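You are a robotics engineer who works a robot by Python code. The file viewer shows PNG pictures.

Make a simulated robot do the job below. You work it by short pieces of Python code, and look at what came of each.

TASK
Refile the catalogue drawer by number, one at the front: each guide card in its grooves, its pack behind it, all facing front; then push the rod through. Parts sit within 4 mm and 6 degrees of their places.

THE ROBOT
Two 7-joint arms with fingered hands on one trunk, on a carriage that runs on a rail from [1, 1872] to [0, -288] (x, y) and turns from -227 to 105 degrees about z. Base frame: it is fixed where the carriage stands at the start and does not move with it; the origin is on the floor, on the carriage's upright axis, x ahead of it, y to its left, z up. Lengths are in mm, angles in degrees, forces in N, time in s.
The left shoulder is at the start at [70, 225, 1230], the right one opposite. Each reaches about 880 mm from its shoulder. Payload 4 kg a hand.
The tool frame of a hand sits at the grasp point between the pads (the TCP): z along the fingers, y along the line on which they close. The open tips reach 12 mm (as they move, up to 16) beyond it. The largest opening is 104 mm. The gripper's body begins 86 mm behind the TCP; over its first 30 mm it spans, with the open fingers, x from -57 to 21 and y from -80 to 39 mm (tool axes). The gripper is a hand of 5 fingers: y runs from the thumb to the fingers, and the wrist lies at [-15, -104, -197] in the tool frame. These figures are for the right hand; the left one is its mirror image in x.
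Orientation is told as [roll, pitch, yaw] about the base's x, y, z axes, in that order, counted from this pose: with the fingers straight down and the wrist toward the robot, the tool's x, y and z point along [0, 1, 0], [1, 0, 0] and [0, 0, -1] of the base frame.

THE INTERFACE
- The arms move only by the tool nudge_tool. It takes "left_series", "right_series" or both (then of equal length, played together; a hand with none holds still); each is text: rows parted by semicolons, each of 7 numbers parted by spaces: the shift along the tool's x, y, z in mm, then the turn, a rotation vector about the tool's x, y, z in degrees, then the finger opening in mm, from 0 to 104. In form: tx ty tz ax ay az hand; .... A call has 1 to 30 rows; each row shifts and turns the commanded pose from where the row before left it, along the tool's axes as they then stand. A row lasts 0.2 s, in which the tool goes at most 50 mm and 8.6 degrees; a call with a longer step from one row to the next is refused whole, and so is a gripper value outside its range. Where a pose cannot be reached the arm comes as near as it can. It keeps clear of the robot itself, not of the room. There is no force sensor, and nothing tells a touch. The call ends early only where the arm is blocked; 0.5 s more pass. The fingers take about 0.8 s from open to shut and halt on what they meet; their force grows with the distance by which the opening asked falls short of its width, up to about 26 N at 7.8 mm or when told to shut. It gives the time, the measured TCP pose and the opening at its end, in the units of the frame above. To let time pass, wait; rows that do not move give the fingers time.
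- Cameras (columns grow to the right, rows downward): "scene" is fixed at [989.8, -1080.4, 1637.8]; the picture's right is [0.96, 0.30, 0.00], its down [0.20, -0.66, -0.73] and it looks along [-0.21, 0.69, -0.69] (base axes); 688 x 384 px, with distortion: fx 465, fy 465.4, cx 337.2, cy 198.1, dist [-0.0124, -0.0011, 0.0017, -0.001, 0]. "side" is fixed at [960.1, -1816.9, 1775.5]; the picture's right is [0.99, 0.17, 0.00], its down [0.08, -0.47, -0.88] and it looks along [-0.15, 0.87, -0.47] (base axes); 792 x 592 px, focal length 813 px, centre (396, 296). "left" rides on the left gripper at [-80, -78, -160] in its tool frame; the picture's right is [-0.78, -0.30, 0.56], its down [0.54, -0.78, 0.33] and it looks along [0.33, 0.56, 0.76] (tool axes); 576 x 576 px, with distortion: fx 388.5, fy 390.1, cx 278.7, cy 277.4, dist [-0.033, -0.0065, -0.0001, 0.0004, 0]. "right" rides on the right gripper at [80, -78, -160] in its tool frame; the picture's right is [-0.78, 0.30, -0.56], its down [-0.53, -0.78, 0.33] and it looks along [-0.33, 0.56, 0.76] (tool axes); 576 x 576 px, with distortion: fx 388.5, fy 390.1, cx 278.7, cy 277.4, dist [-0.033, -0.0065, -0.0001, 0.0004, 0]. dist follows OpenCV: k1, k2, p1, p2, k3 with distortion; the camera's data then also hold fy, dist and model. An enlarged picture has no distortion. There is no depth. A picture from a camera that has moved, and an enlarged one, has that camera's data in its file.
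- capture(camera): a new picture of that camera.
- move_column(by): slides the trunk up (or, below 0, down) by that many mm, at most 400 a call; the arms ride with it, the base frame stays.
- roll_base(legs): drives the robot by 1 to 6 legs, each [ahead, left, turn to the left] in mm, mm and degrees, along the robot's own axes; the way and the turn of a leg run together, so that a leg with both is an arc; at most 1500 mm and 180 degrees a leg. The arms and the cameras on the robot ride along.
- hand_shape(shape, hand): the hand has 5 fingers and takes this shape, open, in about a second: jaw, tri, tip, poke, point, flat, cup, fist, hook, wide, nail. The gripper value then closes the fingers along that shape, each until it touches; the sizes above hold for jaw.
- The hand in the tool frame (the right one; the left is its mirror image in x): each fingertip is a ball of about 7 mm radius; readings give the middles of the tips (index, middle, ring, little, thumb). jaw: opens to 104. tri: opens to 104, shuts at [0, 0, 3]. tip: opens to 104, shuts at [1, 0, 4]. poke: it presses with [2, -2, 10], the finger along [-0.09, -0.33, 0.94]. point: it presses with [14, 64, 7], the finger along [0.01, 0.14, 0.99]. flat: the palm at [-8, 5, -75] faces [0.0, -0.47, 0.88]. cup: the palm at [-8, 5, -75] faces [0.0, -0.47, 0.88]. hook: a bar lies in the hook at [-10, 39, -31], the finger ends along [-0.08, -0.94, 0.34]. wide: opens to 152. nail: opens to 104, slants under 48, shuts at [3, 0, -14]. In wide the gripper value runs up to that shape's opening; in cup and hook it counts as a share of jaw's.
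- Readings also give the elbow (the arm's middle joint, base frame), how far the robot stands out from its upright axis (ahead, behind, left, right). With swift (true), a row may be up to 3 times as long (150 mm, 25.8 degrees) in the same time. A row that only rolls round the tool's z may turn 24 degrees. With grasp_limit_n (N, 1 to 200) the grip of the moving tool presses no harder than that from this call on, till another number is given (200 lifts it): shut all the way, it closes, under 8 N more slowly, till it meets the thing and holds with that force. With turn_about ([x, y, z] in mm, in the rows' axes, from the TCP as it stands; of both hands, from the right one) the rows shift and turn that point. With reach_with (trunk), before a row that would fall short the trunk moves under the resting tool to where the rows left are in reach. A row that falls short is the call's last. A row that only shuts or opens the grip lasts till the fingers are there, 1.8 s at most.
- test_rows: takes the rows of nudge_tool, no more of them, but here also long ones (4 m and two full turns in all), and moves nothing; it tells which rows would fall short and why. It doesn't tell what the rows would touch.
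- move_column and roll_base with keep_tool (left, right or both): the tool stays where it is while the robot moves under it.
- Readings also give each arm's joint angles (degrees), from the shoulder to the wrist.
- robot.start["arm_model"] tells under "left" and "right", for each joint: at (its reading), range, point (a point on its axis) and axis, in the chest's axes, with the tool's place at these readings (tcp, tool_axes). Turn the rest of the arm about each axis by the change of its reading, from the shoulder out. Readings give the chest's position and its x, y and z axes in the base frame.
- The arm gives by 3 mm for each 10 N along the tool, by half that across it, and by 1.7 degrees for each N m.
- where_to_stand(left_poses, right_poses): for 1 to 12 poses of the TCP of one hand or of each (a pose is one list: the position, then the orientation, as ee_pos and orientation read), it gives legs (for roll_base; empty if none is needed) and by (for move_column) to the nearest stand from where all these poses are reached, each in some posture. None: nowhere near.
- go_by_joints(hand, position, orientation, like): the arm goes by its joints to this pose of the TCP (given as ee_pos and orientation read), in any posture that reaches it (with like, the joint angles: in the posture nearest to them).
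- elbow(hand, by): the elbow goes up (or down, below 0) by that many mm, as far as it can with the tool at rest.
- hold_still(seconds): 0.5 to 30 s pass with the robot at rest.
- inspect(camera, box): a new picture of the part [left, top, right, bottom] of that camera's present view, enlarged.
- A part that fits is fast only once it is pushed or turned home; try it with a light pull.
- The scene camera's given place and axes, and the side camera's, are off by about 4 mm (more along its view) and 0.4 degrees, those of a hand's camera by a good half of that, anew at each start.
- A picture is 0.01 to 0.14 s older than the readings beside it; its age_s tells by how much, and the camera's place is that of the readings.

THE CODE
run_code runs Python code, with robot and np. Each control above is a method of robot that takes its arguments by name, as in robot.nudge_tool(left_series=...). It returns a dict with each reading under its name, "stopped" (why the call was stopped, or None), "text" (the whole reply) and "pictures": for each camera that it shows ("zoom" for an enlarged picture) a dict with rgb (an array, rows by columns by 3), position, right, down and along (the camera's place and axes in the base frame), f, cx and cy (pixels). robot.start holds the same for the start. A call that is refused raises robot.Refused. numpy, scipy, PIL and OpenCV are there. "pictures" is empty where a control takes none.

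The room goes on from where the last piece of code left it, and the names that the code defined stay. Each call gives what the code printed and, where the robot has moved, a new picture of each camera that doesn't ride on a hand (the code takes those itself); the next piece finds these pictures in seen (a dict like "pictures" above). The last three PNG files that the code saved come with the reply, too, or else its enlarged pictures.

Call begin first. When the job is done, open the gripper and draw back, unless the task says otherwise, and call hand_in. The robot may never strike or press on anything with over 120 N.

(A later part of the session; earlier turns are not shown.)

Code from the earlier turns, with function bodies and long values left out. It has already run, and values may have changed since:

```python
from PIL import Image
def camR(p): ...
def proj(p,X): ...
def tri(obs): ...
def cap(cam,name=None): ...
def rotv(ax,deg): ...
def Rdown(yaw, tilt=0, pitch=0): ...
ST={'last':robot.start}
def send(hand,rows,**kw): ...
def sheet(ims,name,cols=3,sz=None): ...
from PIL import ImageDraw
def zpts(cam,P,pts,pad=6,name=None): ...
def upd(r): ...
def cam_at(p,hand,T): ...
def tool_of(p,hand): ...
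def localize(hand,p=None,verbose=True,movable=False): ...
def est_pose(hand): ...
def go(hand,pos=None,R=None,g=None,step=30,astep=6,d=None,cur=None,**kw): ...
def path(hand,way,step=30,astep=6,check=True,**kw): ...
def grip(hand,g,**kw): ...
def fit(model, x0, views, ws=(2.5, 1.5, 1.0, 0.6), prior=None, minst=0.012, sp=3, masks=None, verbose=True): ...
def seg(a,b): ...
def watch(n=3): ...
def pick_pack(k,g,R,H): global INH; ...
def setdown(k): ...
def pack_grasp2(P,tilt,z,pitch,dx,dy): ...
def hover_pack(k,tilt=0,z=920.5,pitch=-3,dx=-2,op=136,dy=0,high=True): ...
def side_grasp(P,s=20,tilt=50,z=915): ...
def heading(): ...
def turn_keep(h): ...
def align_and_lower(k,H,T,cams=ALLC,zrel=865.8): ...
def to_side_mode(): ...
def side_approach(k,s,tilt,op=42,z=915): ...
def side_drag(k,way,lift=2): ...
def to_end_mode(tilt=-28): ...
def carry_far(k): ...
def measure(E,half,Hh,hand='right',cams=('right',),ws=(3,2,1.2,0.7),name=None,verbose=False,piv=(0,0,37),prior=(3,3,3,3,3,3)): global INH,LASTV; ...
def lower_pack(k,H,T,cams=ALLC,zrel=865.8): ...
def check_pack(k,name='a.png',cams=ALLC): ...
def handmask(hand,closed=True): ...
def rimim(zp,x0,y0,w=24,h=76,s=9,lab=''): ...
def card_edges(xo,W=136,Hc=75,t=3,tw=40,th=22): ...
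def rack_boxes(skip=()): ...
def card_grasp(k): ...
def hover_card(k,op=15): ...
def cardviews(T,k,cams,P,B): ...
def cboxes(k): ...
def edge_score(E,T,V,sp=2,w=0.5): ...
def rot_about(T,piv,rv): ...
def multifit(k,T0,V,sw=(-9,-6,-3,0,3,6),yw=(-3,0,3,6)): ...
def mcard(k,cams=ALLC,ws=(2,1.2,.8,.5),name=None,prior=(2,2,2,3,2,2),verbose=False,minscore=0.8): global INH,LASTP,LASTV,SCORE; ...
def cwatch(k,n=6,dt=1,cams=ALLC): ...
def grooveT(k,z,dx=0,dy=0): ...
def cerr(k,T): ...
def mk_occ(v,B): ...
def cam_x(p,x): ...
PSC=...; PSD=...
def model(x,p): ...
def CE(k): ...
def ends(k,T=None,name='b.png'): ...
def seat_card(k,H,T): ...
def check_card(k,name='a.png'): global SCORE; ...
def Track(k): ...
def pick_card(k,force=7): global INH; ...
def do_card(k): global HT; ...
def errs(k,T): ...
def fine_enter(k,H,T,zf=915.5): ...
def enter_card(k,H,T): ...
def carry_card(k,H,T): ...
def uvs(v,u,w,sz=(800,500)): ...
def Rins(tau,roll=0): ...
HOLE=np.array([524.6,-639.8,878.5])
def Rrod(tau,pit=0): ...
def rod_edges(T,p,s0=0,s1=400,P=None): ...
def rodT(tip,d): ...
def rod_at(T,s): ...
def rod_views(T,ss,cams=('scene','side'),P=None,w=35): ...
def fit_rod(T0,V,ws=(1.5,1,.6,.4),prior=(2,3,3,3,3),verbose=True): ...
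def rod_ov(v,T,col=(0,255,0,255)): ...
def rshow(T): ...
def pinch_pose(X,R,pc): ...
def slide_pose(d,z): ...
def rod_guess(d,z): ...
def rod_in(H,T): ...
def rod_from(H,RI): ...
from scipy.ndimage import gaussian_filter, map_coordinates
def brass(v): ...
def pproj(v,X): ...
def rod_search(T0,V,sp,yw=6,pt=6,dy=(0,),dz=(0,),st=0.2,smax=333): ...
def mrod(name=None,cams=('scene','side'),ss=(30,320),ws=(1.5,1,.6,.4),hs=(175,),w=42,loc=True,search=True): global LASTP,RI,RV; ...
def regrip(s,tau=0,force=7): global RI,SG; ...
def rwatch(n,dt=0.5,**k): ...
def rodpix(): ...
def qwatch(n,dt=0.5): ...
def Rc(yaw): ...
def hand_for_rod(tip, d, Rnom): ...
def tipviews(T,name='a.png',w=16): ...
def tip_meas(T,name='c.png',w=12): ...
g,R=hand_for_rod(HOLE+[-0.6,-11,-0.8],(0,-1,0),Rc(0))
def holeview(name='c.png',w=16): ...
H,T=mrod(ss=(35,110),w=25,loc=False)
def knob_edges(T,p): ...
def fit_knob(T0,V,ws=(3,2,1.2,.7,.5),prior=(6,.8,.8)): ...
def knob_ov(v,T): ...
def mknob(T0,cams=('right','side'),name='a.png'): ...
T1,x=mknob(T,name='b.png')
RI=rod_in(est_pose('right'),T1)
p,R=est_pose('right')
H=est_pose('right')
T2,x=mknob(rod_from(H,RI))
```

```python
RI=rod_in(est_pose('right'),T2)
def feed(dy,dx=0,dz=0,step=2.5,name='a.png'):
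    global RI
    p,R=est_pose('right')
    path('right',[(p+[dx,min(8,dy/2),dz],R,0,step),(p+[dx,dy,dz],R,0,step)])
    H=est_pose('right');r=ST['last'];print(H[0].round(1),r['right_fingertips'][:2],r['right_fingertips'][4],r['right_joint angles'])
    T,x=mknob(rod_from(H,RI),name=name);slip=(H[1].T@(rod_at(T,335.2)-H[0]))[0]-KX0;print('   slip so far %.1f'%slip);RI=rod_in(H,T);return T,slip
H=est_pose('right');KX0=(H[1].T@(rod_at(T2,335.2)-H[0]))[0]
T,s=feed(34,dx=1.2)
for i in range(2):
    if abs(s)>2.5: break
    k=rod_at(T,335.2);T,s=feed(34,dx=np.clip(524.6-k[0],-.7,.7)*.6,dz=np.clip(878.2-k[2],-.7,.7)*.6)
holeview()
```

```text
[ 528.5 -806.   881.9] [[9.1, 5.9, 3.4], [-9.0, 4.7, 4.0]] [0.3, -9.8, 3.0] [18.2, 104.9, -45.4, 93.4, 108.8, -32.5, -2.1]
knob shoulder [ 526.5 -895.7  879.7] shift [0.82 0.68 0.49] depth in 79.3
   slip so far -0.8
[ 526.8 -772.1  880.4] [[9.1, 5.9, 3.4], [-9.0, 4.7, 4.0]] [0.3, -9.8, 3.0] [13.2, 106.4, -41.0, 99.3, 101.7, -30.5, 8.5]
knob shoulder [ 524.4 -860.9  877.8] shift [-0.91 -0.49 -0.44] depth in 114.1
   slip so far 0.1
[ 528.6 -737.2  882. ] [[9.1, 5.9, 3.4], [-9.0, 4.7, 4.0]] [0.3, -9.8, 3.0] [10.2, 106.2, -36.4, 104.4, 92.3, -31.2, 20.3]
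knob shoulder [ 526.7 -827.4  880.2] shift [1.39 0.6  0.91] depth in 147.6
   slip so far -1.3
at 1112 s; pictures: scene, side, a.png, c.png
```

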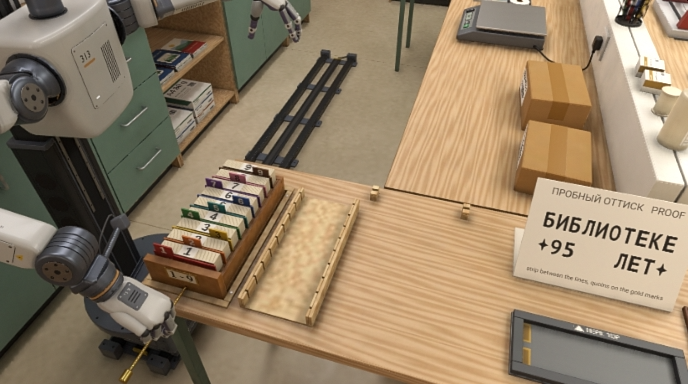

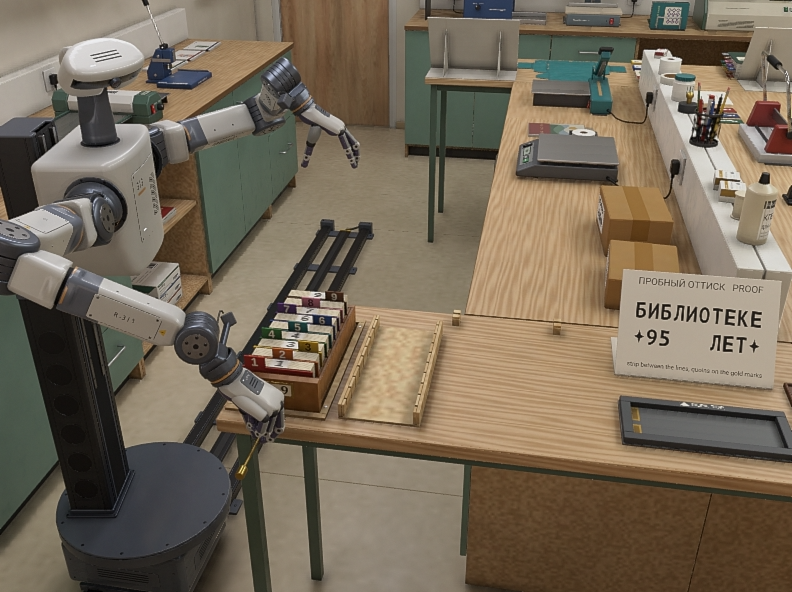

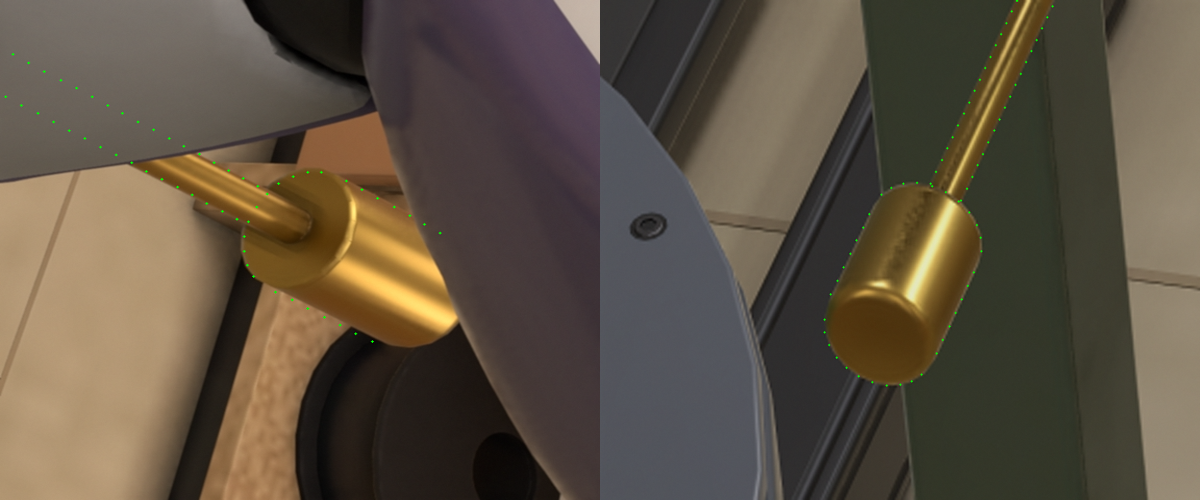

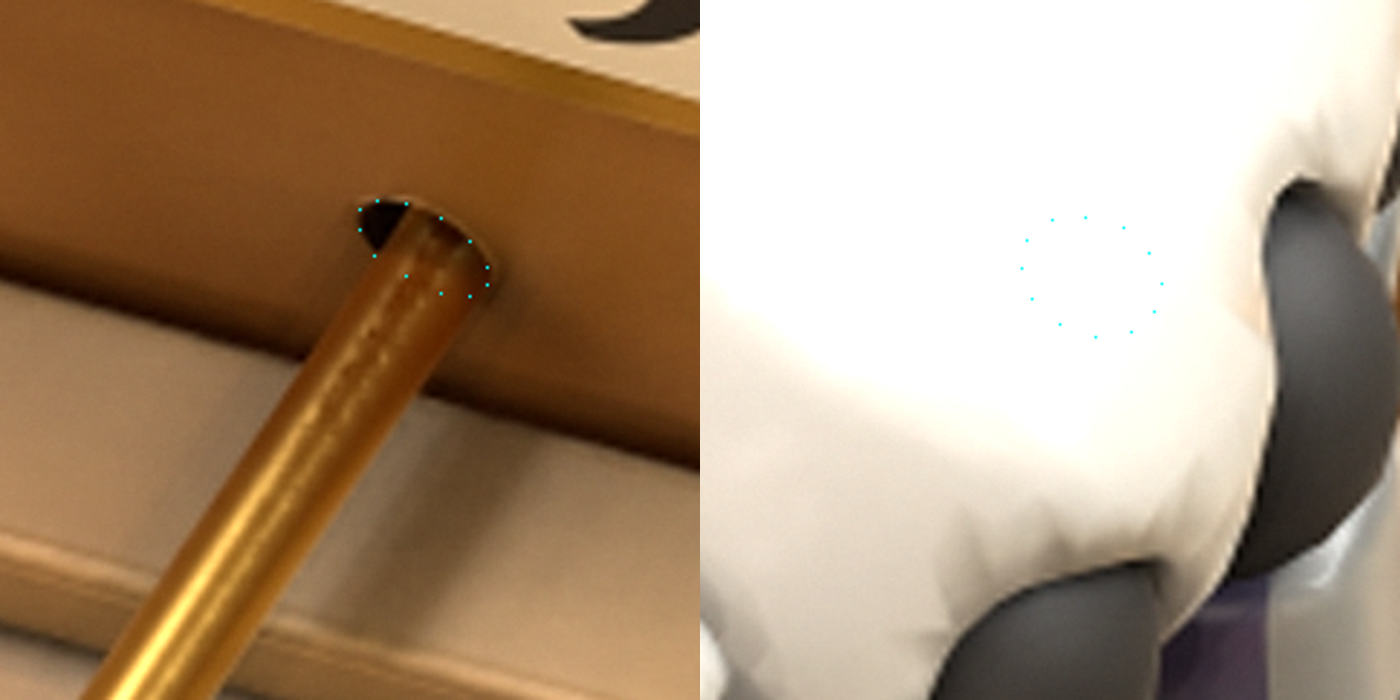

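```python
T,s=feed(28,dx=-1.2,dz=-0.9)
if abs(s)<3:
    k=rod_at(T,335.2);T,s=feed(24,dx=np.clip(524.6-k[0],-1,1)*.5,dz=np.clip(878.0-k[2],-1,1)*.5)
P=localize('right',movable=True);H=tool_of(P,'right');print(H[0]);Image.fromarray(P['rgb']).save('b.png')
```

```text
[ 526.8 -710.2  881.2] [[9.1, 5.9, 3.4], [-9.0, 4.7, 4.0]] [0.3, -9.8, 3.0] [8.7, 105.4, -33.4, 108.4, 84.7, -33.1, 29.3]
knob shoulder [ 524.3 -800.4  879.2] shift [ 0.08 -0.55 -0.38] depth in 174.6
   slip so far -1.4
[ 527.  -685.8  881. ] [[9.1, 5.9, 3.4], [-9.0, 4.7, 4.0]] [0.3, -9.8, 3.0] [6.2, 104.1, -29.0, 111.4, 79.0, -35.8, 36.2]
knob shoulder [ 524.5 -774.9  878.1] shift [-1.11  0.13 -0.72] depth in 200.1
   slip so far -0.3
loc n 10 inl 6 d [ 0.07  0.61 -0.68 -0.04 -0.02  0.06] sd [0.22 0.14 0.25 0.04 0.08 0.07]
[ 527.21 -685.23  880.35]
at 1117 s; pictures: scene, side, a.png, b.png
```

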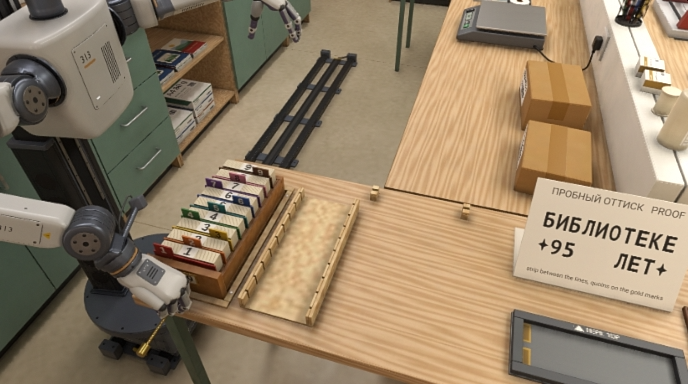

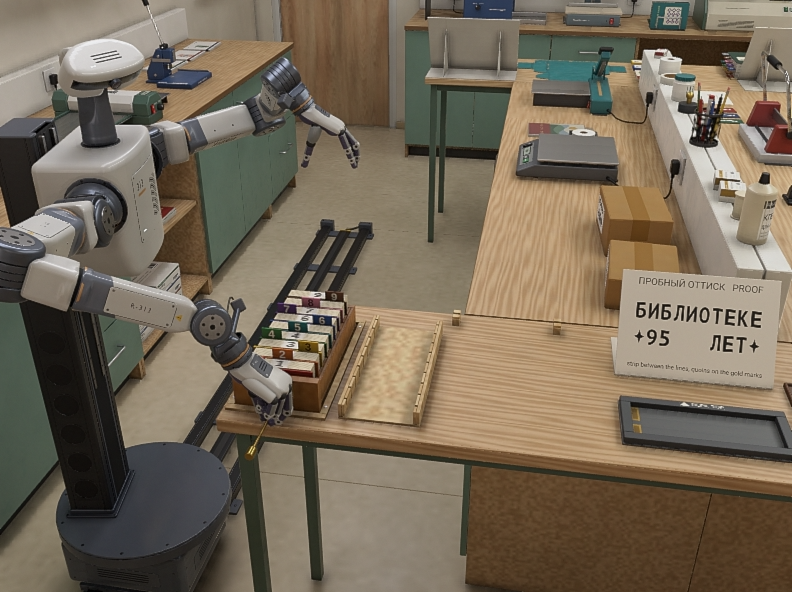

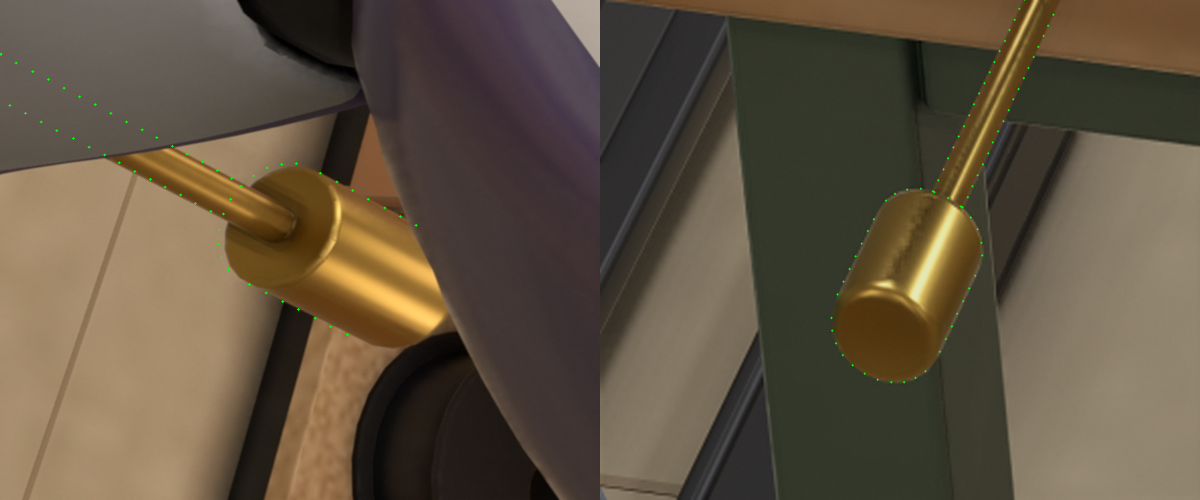

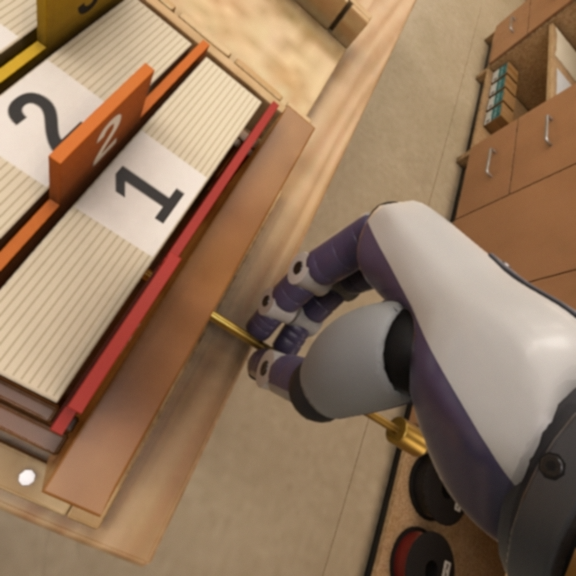

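```python
send('right',[[0,0,0,0,0,0,g] for g in (3,5,7,10,13,16,16)])
upd(robot.hold_still(seconds=0.5))
T0=rodT((524.5,-439.7,879.5),(0,-1,-0.008))
def mknob(T0,cams=('right','scene','side'),name='a.png',P=None):
    P=P or localize('right',movable=True,verbose=False);V=rod_views(T0,(335,),cams,P,w=25);T,x=fit_knob(T0,V,prior=(6,1.5,1.5))
    if name: sheet([knob_ov(v,T) for v in V],name,len(V),(600,500))
    print('knob shoulder',rod_at(T,335.2).round(1),'shift',x.round(2),'depth in',round(rod_at(T,335.2)[1]+335.2-HOLE[1],1));return T,x
T,x=mknob(T0,name='b.png')
k=rod_at(T,335.2);p,R=est_pose('right')
Rn=rotv([0,0,1],0)@R
Xg=np.array([524.6+(k[0]-524.6)*.85,k[1]+21,877.6+(k[2]-877.6)*.85]);g,_=pinch_pose(Xg,Rn,np.array([0,-1.2,3.0]));print(g,p)
go('right',g,Rn,step=8)
P=localize('right',movable=True);H=tool_of(P,'right');print(H[0],'rod in tool',H[1].T@(Xg-H[0]))
T,x=mknob(T,P=P)
```

```text
knob shoulder [ 523.1 -776.2  875.1] shift [ 1.3  -1.43 -1.7 ] depth in 198.8
[ 524.82 -755.28  878.33] [ 526.92 -685.64  881.24]
loc n 7 inl 3 d [ 0.6   0.01  0.64 -0.04 -0.03  0.  ] sd [0.46 0.36 0.48 0.04 0.04 0.04]
[ 525.3  -754.86  877.43] rod in tool [-0.35 -1.79  2.13]
knob shoulder [ 523.5 -776.5  875.8] shift [0.35 0.38 0.72] depth in 198.5
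at 1122 s; pictures: scene, side, b.png, a.png
```

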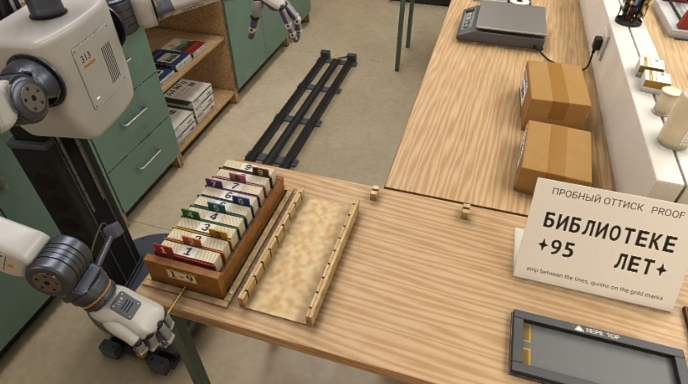

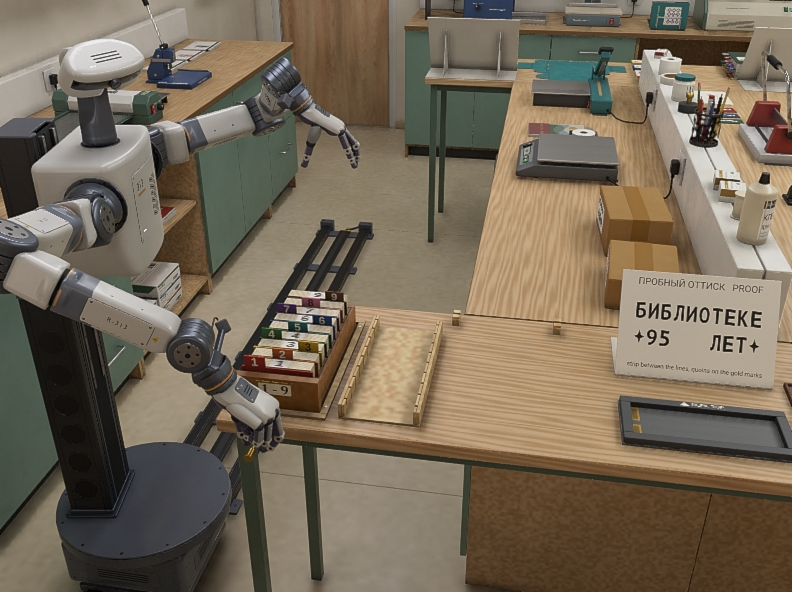

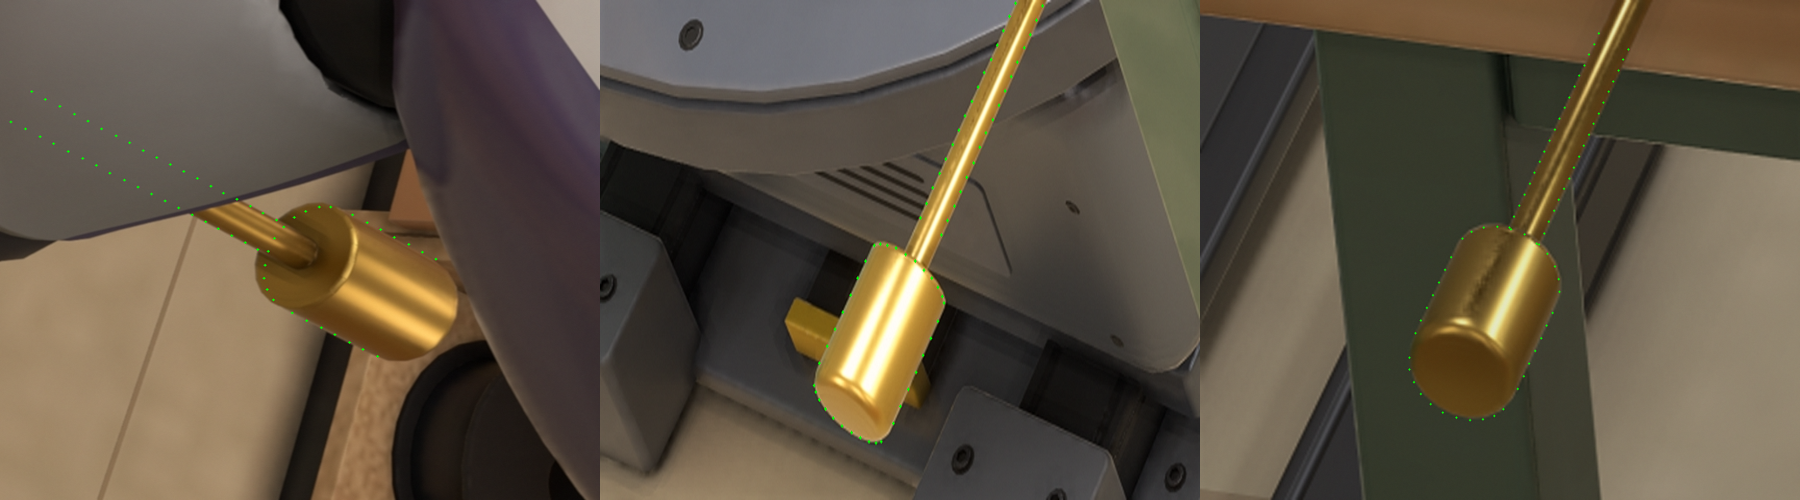

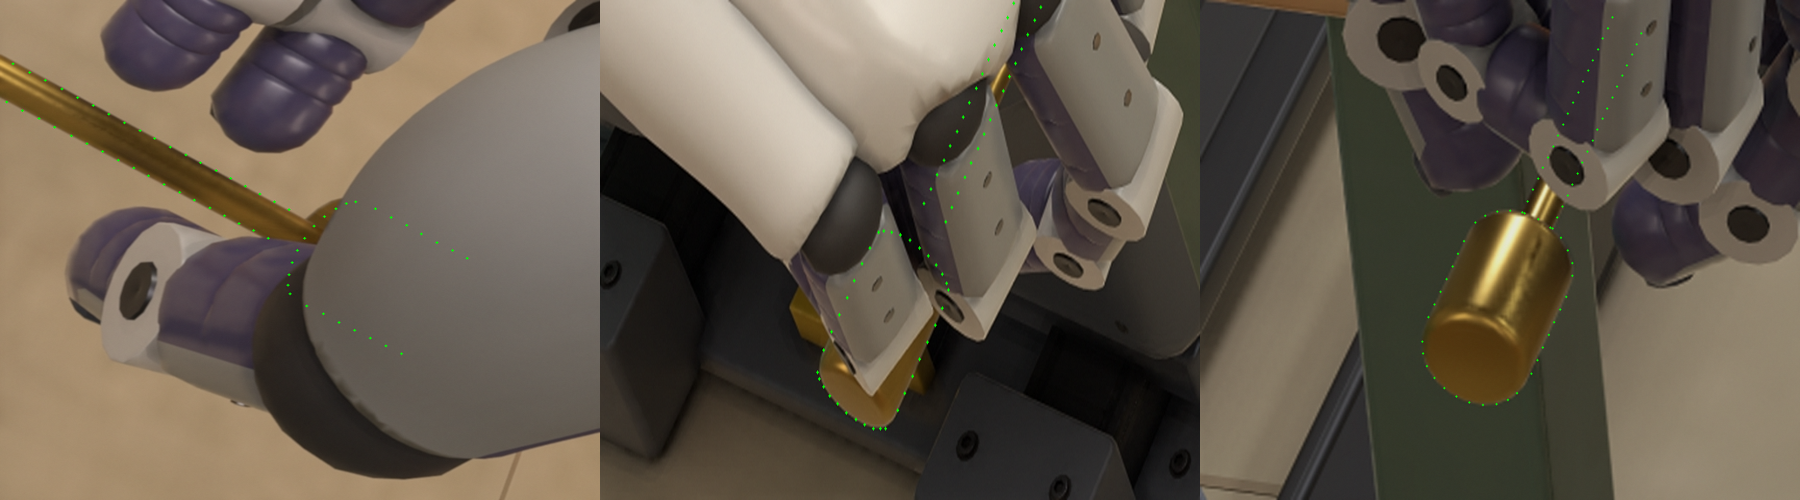

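```python
r=grip('right',0,grasp_limit_n=5);r=upd(robot.hold_still(seconds=1.5));print(r['right_opening'],r['right_fingertips'][:2],r['right_fingertips'][4])
T,x=mknob(T,cams=('right','side'),name=None);k=rod_at(T,335.2)
H=est_pose('right');RI=rod_in(H,T);KX0=(H[1].T@(k-H[0]))[0]
_mk=mknob
def feed(dy,dx=0,dz=0,step=2.5,name='a.png'):
    global RI
    p,R=est_pose('right')
    path('right',[(p+[dx,min(2,dy/2),dz],R,0,1.5),(p+[dx,dy,dz],R,0,step)])
    H=est_pose('right');r=ST['last'];print(H[0].round(1),r['right_fingertips'][:2],r['right_fingertips'][4],r['right_joint angles'])
    T,x=mknob(rod_from(H,RI),cams=('right','side'),name=name);slip=(H[1].T@(rod_at(T,335.2)-H[0]))[0]-KX0;print('   slip so far %.1f'%slip);RI=rod_in(H,T);return T,slip
T,s=feed(34,dx=np.clip(524.6-k[0],-2,2),dz=np.clip(877.8-k[2],-3,3))
if abs(s)<3:
    k=rod_at(T,335.2);T,s=feed(35,dx=np.clip(524.6-k[0],-1,1)*.5,dz=np.clip(877.8-k[2],-1,1)*.5)
```

```text
0.1 [[9.1, 7.0, 4.3], [-9.0, 6.5, 5.9]] [-0.5, -9.3, 2.5]
knob shoulder [ 523.5 -777.9  876.9] shift [1.32 0.07 1.09] depth in 197.1
[ 526.5 -719.3  878.4] [[9.1, 7.0, 4.3], [-9.0, 6.5, 5.9]] [-0.5, -9.3, 2.5] [8.5, 106.2, -34.5, 107.2, 87.4, -31.4, 26.4]
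knob shoulder [ 524.3 -742.3  876.6] shift [-0.32 -1.25 -1.67] depth in 232.7
   slip so far 0.3
[ 526.5 -684.5  880.6] [[8.6, 7.1, 4.9], [-9.0, 5.5, 4.6]] [0.1, -9.5, 4.1] [5.6, 104.1, -28.9, 111.5, 78.5, -35.3, 36.7]
knob shoulder [ 524.2 -705.6  877.4] shift [-1.89 -0.1  -1.49] depth in 269.4
   slip so far 2.1
at 1132 s; pictures: scene, side, a.png
```

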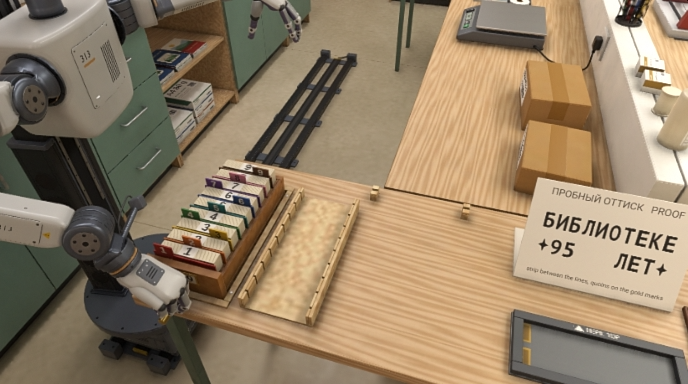

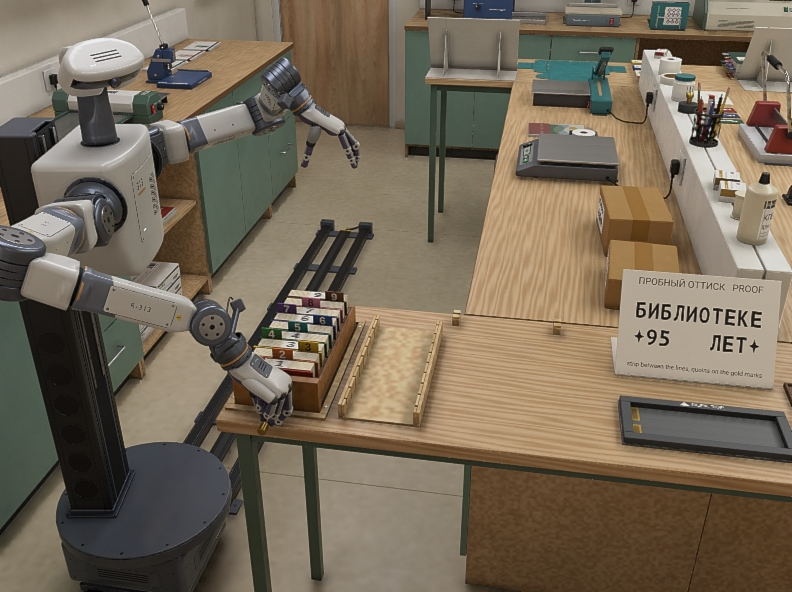

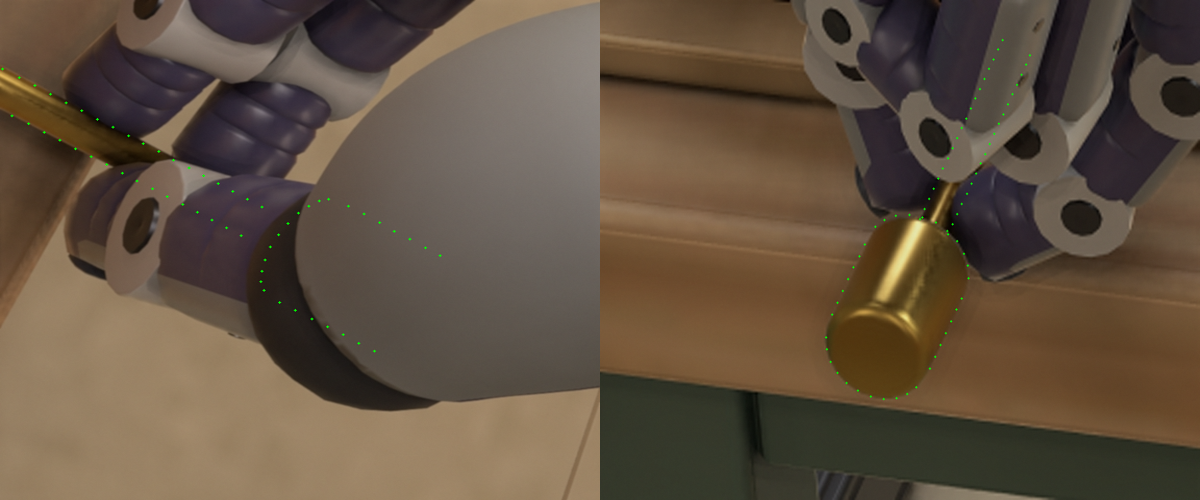

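```python
send('right',[[0,0,0,0,0,0,g] for g in (3,6,10,14,20,26,26)])
p,R=est_pose('right')
Rp=Rdown(0,4)
print(Rp)
path('right',[(p+[0,-2,35],R,26,8),((518,-765,915),Rp,26,12)],astep=2)
r=grip('right',0);r=upd(robot.hold_still(seconds=1));print(r['right_fingertips'])
T0=rodT((524.5,-370.4,876.5),(0,-1,0.004))
T,x=mknob(T0,name='b.png');k=rod_at(T,355.2);print('knob end',k)
IDX=np.array(r['right_fingertips'][0])
g=np.array([k[0],k[1]-7-8,k[2]+1.0])-Rp@IDX
path('right',[(g+[0,-3,12],Rp,0,8),(g,Rp,0,4)])
P=localize('right',movable=True);H=tool_of(P,'right');print('index',H[0]+H[1]@np.array(ST['last']['right_fingertips'][0]))
T,x=mknob(T,P=P)
```

```text
[[ 0.    1.    0.  ]
 [ 1.    0.    0.07]
 [ 0.07  0.   -1.  ]]
[[9.3, 3.9, 4.1], [-8.9, 4.3, 2.7], [-25.3, -4.8, -63.7], [-37.8, -6.2, -69.1], [0.1, -3.7, 2.9]]
knob shoulder [ 524.9 -706.8  878.6] shift [1.22 0.36 0.79] depth in 268.2
knob end [ 524.86 -726.81  878.71]
loc n 6 inl 5 d [ 0.91 -0.27  0.69  0.11 -0.05  0.03] sd [0.45 0.29 0.45 0.04 0.05 0.05]
index [ 525.77 -742.59  880.49]
knob shoulder [ 524.9 -706.7  878.6] shift [-0.1 -0.  -0. ] depth in 268.3
at 1141 s; pictures: scene, side, b.png, a.png
```

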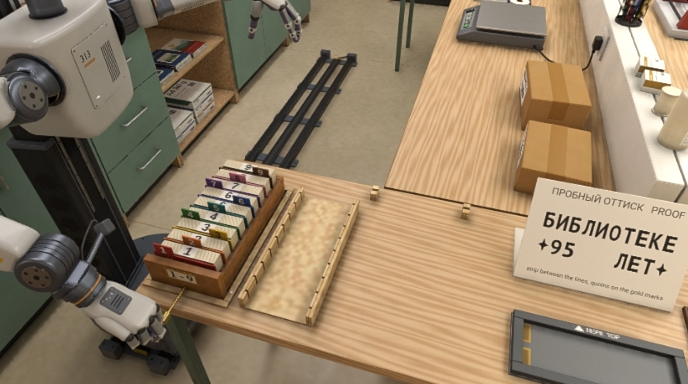

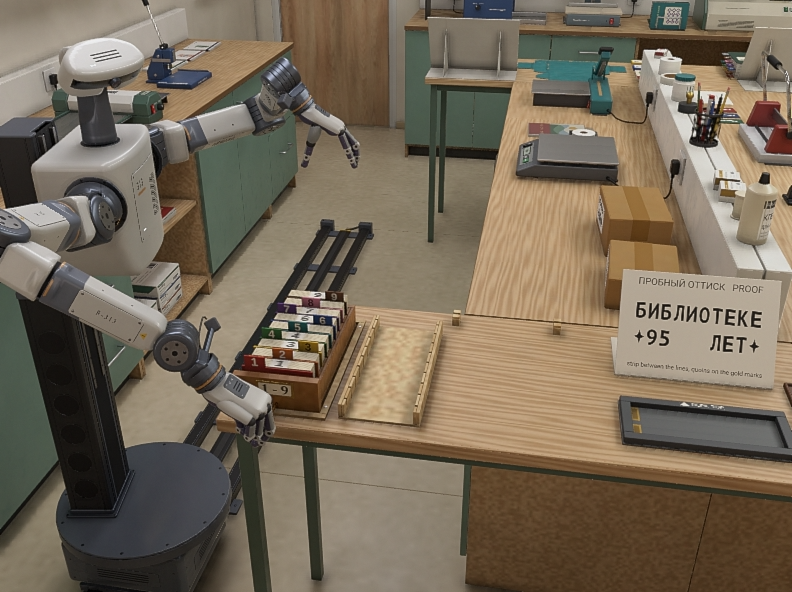

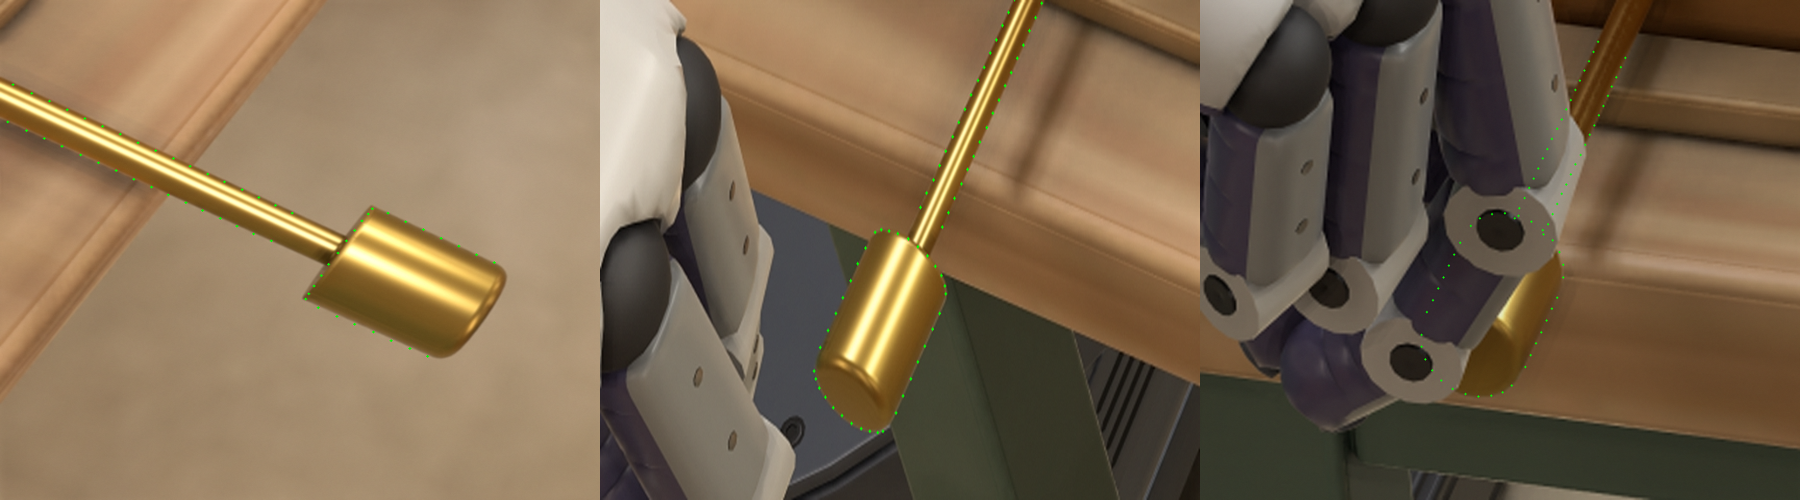

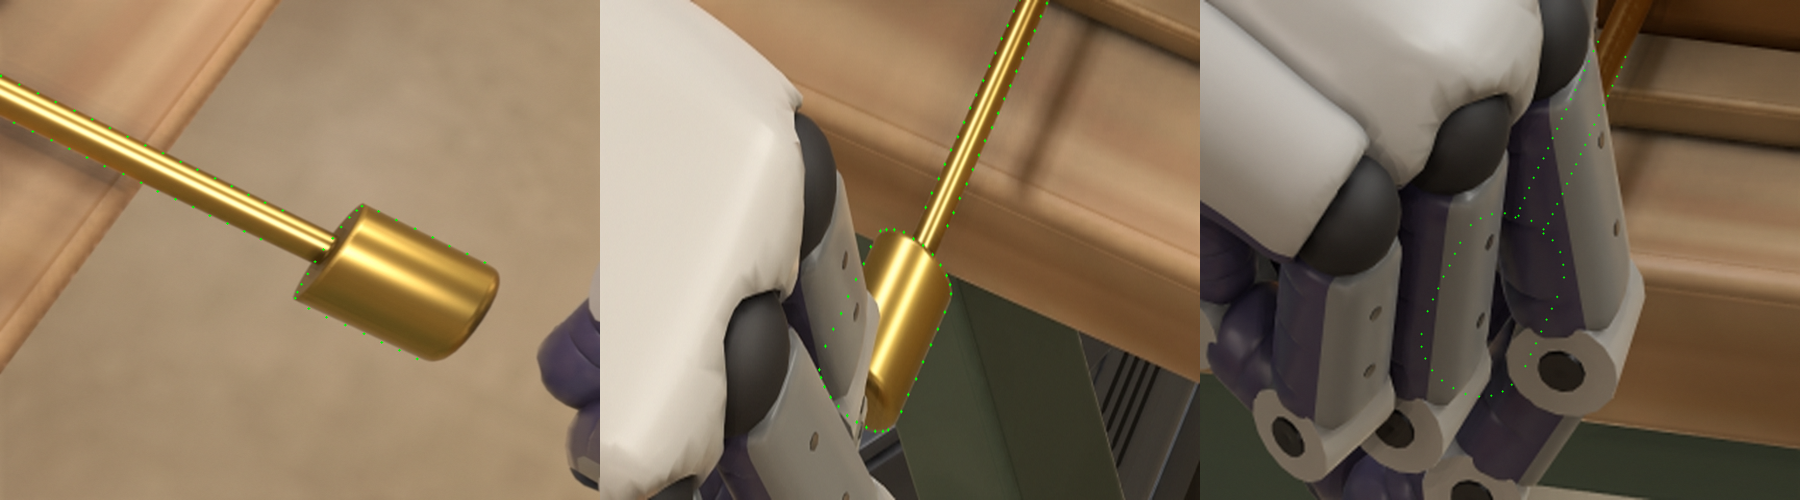

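```python
def push(dy,dx=0,dz=0,step=2.5,adv=None,name='a.png',cams=('right','scene')):
    global T
    p,R=est_pose('right')
    r=path('right',[(p+[dx,dy,dz],R,0,step)])
    P=localize('right',movable=True,verbose=False);H=tool_of(P,'right');ix=H[0]+H[1]@np.array(r['right_fingertips'][0]);print('index',ix.round(1),r['right_fingertips'][:2],r['right_fingertips'][4],r['stopped'])
    T0=(T[0]+[0,dy if adv is None else adv,0],T[1]);T,x=mknob(T0,cams=cams,P=P,name=name);gap=rod_at(T,355.2)[1]-ix[1];print('   end to index centre %.1f'%gap);return gap
gap=push(33,dx=-0.7,dz=-0.7,adv=25,name='b.png')
if gap>5: gap=push(27)
```

```text
index [ 525.6 -709.8  880.3] [[9.3, 3.9, 4.1], [-8.9, 4.3, 2.7]] [0.1, -3.7, 2.9] None
knob shoulder [ 524.9 -683.5  878.1] shift [ 1.84  0.07 -0.51] depth in 291.5
   end to index centre 6.3
index [ 524.4 -683.4  880.2] [[9.3, 3.9, 4.1], [-8.9, 4.3, 2.7]] [0.1, -3.7, 2.9] None
knob shoulder [ 524.2 -659.   876.9] shift [ 2.49 -0.77 -1.24] depth in 316.0
   end to index centre 4.4
at 1147 s; pictures: scene, side, b.png, a.png
```

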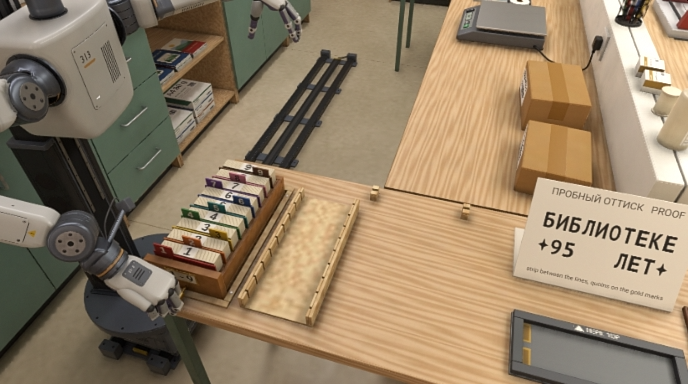

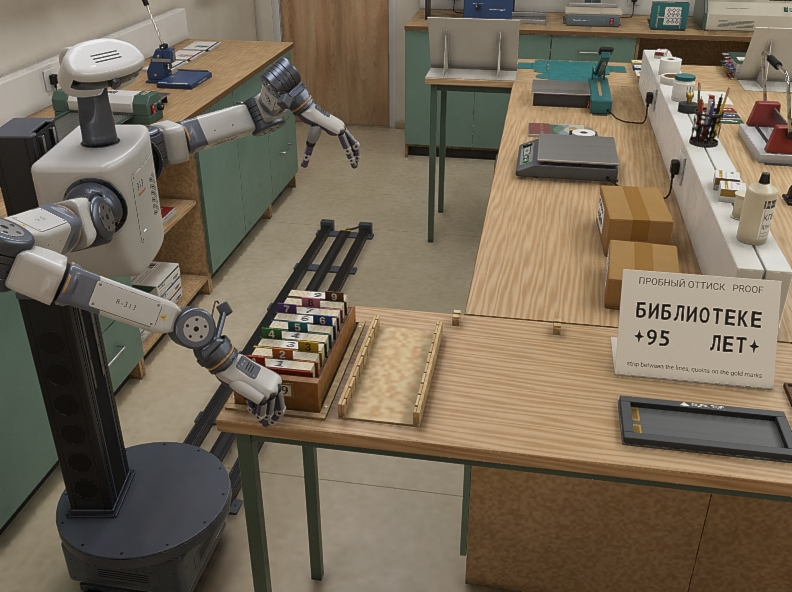

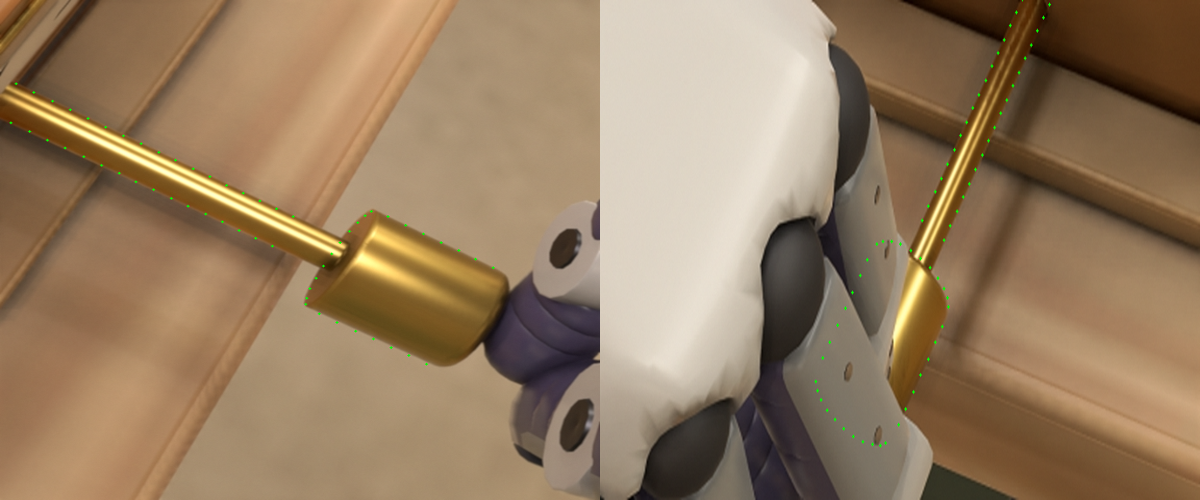

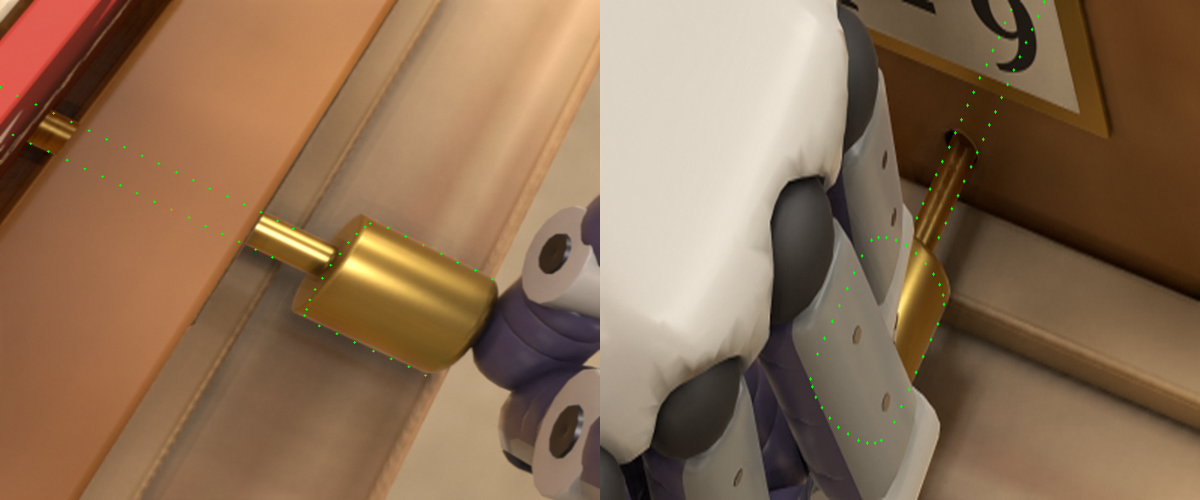

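```python
T=(T[0]+[0,1.8,0],T[1])
gap=push(13,step=1.2)
P=localize('right',movable=True,verbose=False);Image.fromarray(P['rgb']).resize((864,864)).save('b.png')
```

```text
index [ 524.6 -670.6  878.9] [[9.3, 3.9, 4.1], [-8.9, 4.3, 2.7]] [0.1, -3.7, 2.9] None
knob shoulder [ 524.2 -645.4  876.7] shift [ 1.19 -0.01 -0.18] depth in 329.6
   end to index centre 5.2
at 1150 s; pictures: scene, side, a.png, b.png
```

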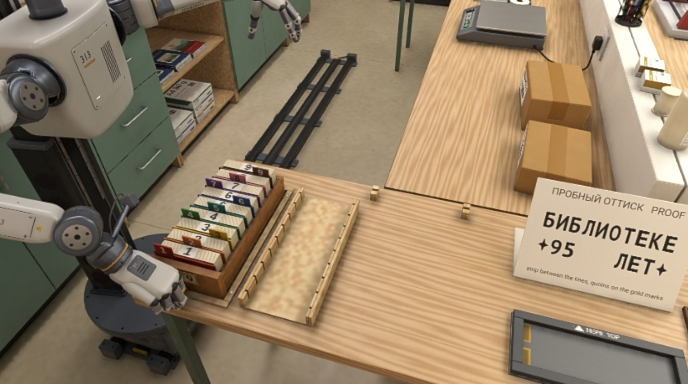

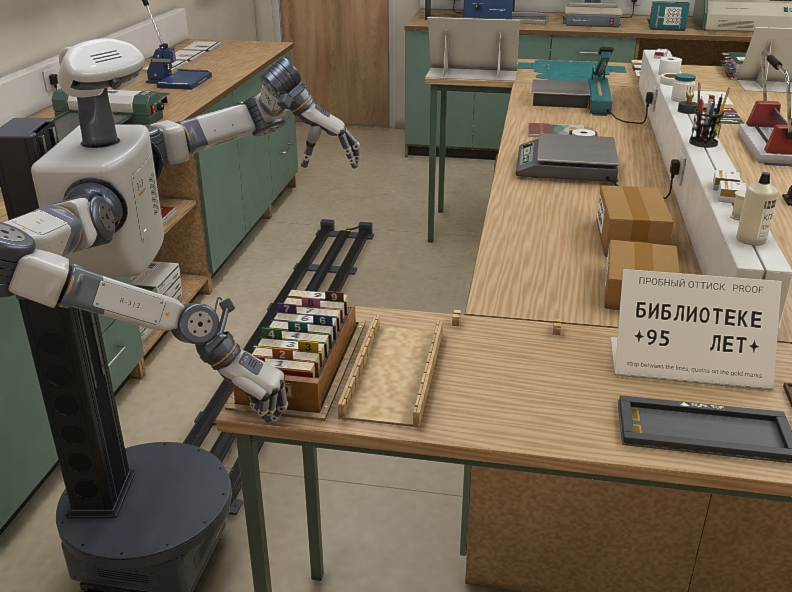

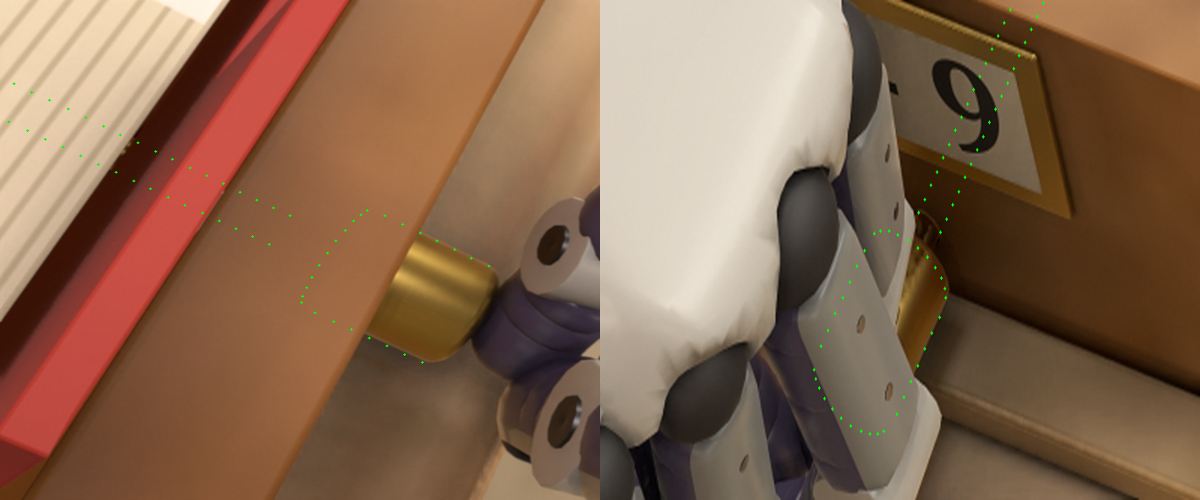

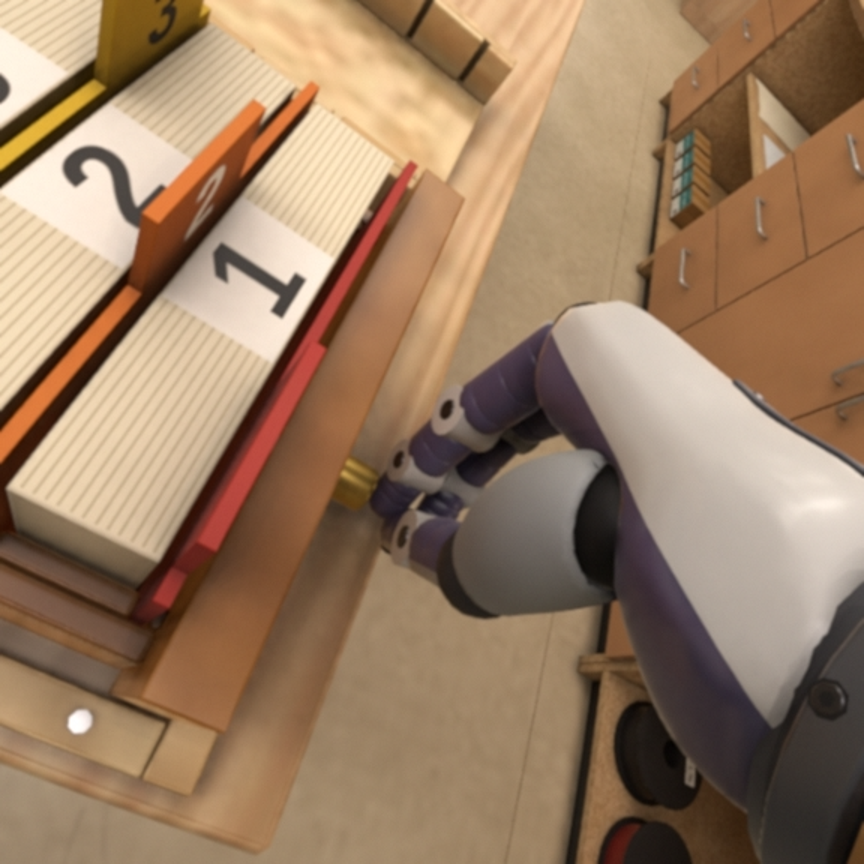

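```python
p,R=est_pose('right')
r=path('right',[(p+[0,6.2,0.3],R,0,0.8)]);r=upd(robot.hold_still(seconds=0.5))
P=localize('right',movable=True,verbose=False);H=tool_of(P,'right');print('index',H[0]+H[1]@np.array(r['right_fingertips'][0]),r['right_fingertips'],r['stopped'])
p,R=est_pose('right')
path('right',[(p+[0,-15,0],R,0,4),(p+[-25,-75,5],R,0,12)])
T,x=mknob(rodT((524.5,-304.8,877),(0,-1,0.002)),name='a.png')
holeview(w=20)
```

```text
index [ 524.66 -666.17  878.63] [[7.9, 3.6, 4.0], [-8.9, 4.3, 2.7], [-25.3, -4.8, -63.7], [-37.8, -6.2, -69.1], [0.1, -3.7, 2.9]] None
knob shoulder [ 524.2 -639.2  877.1] shift [-0.77 -0.34 -0.59] depth in 335.8
at 1154 s; pictures: scene, side, a.png, c.png
```

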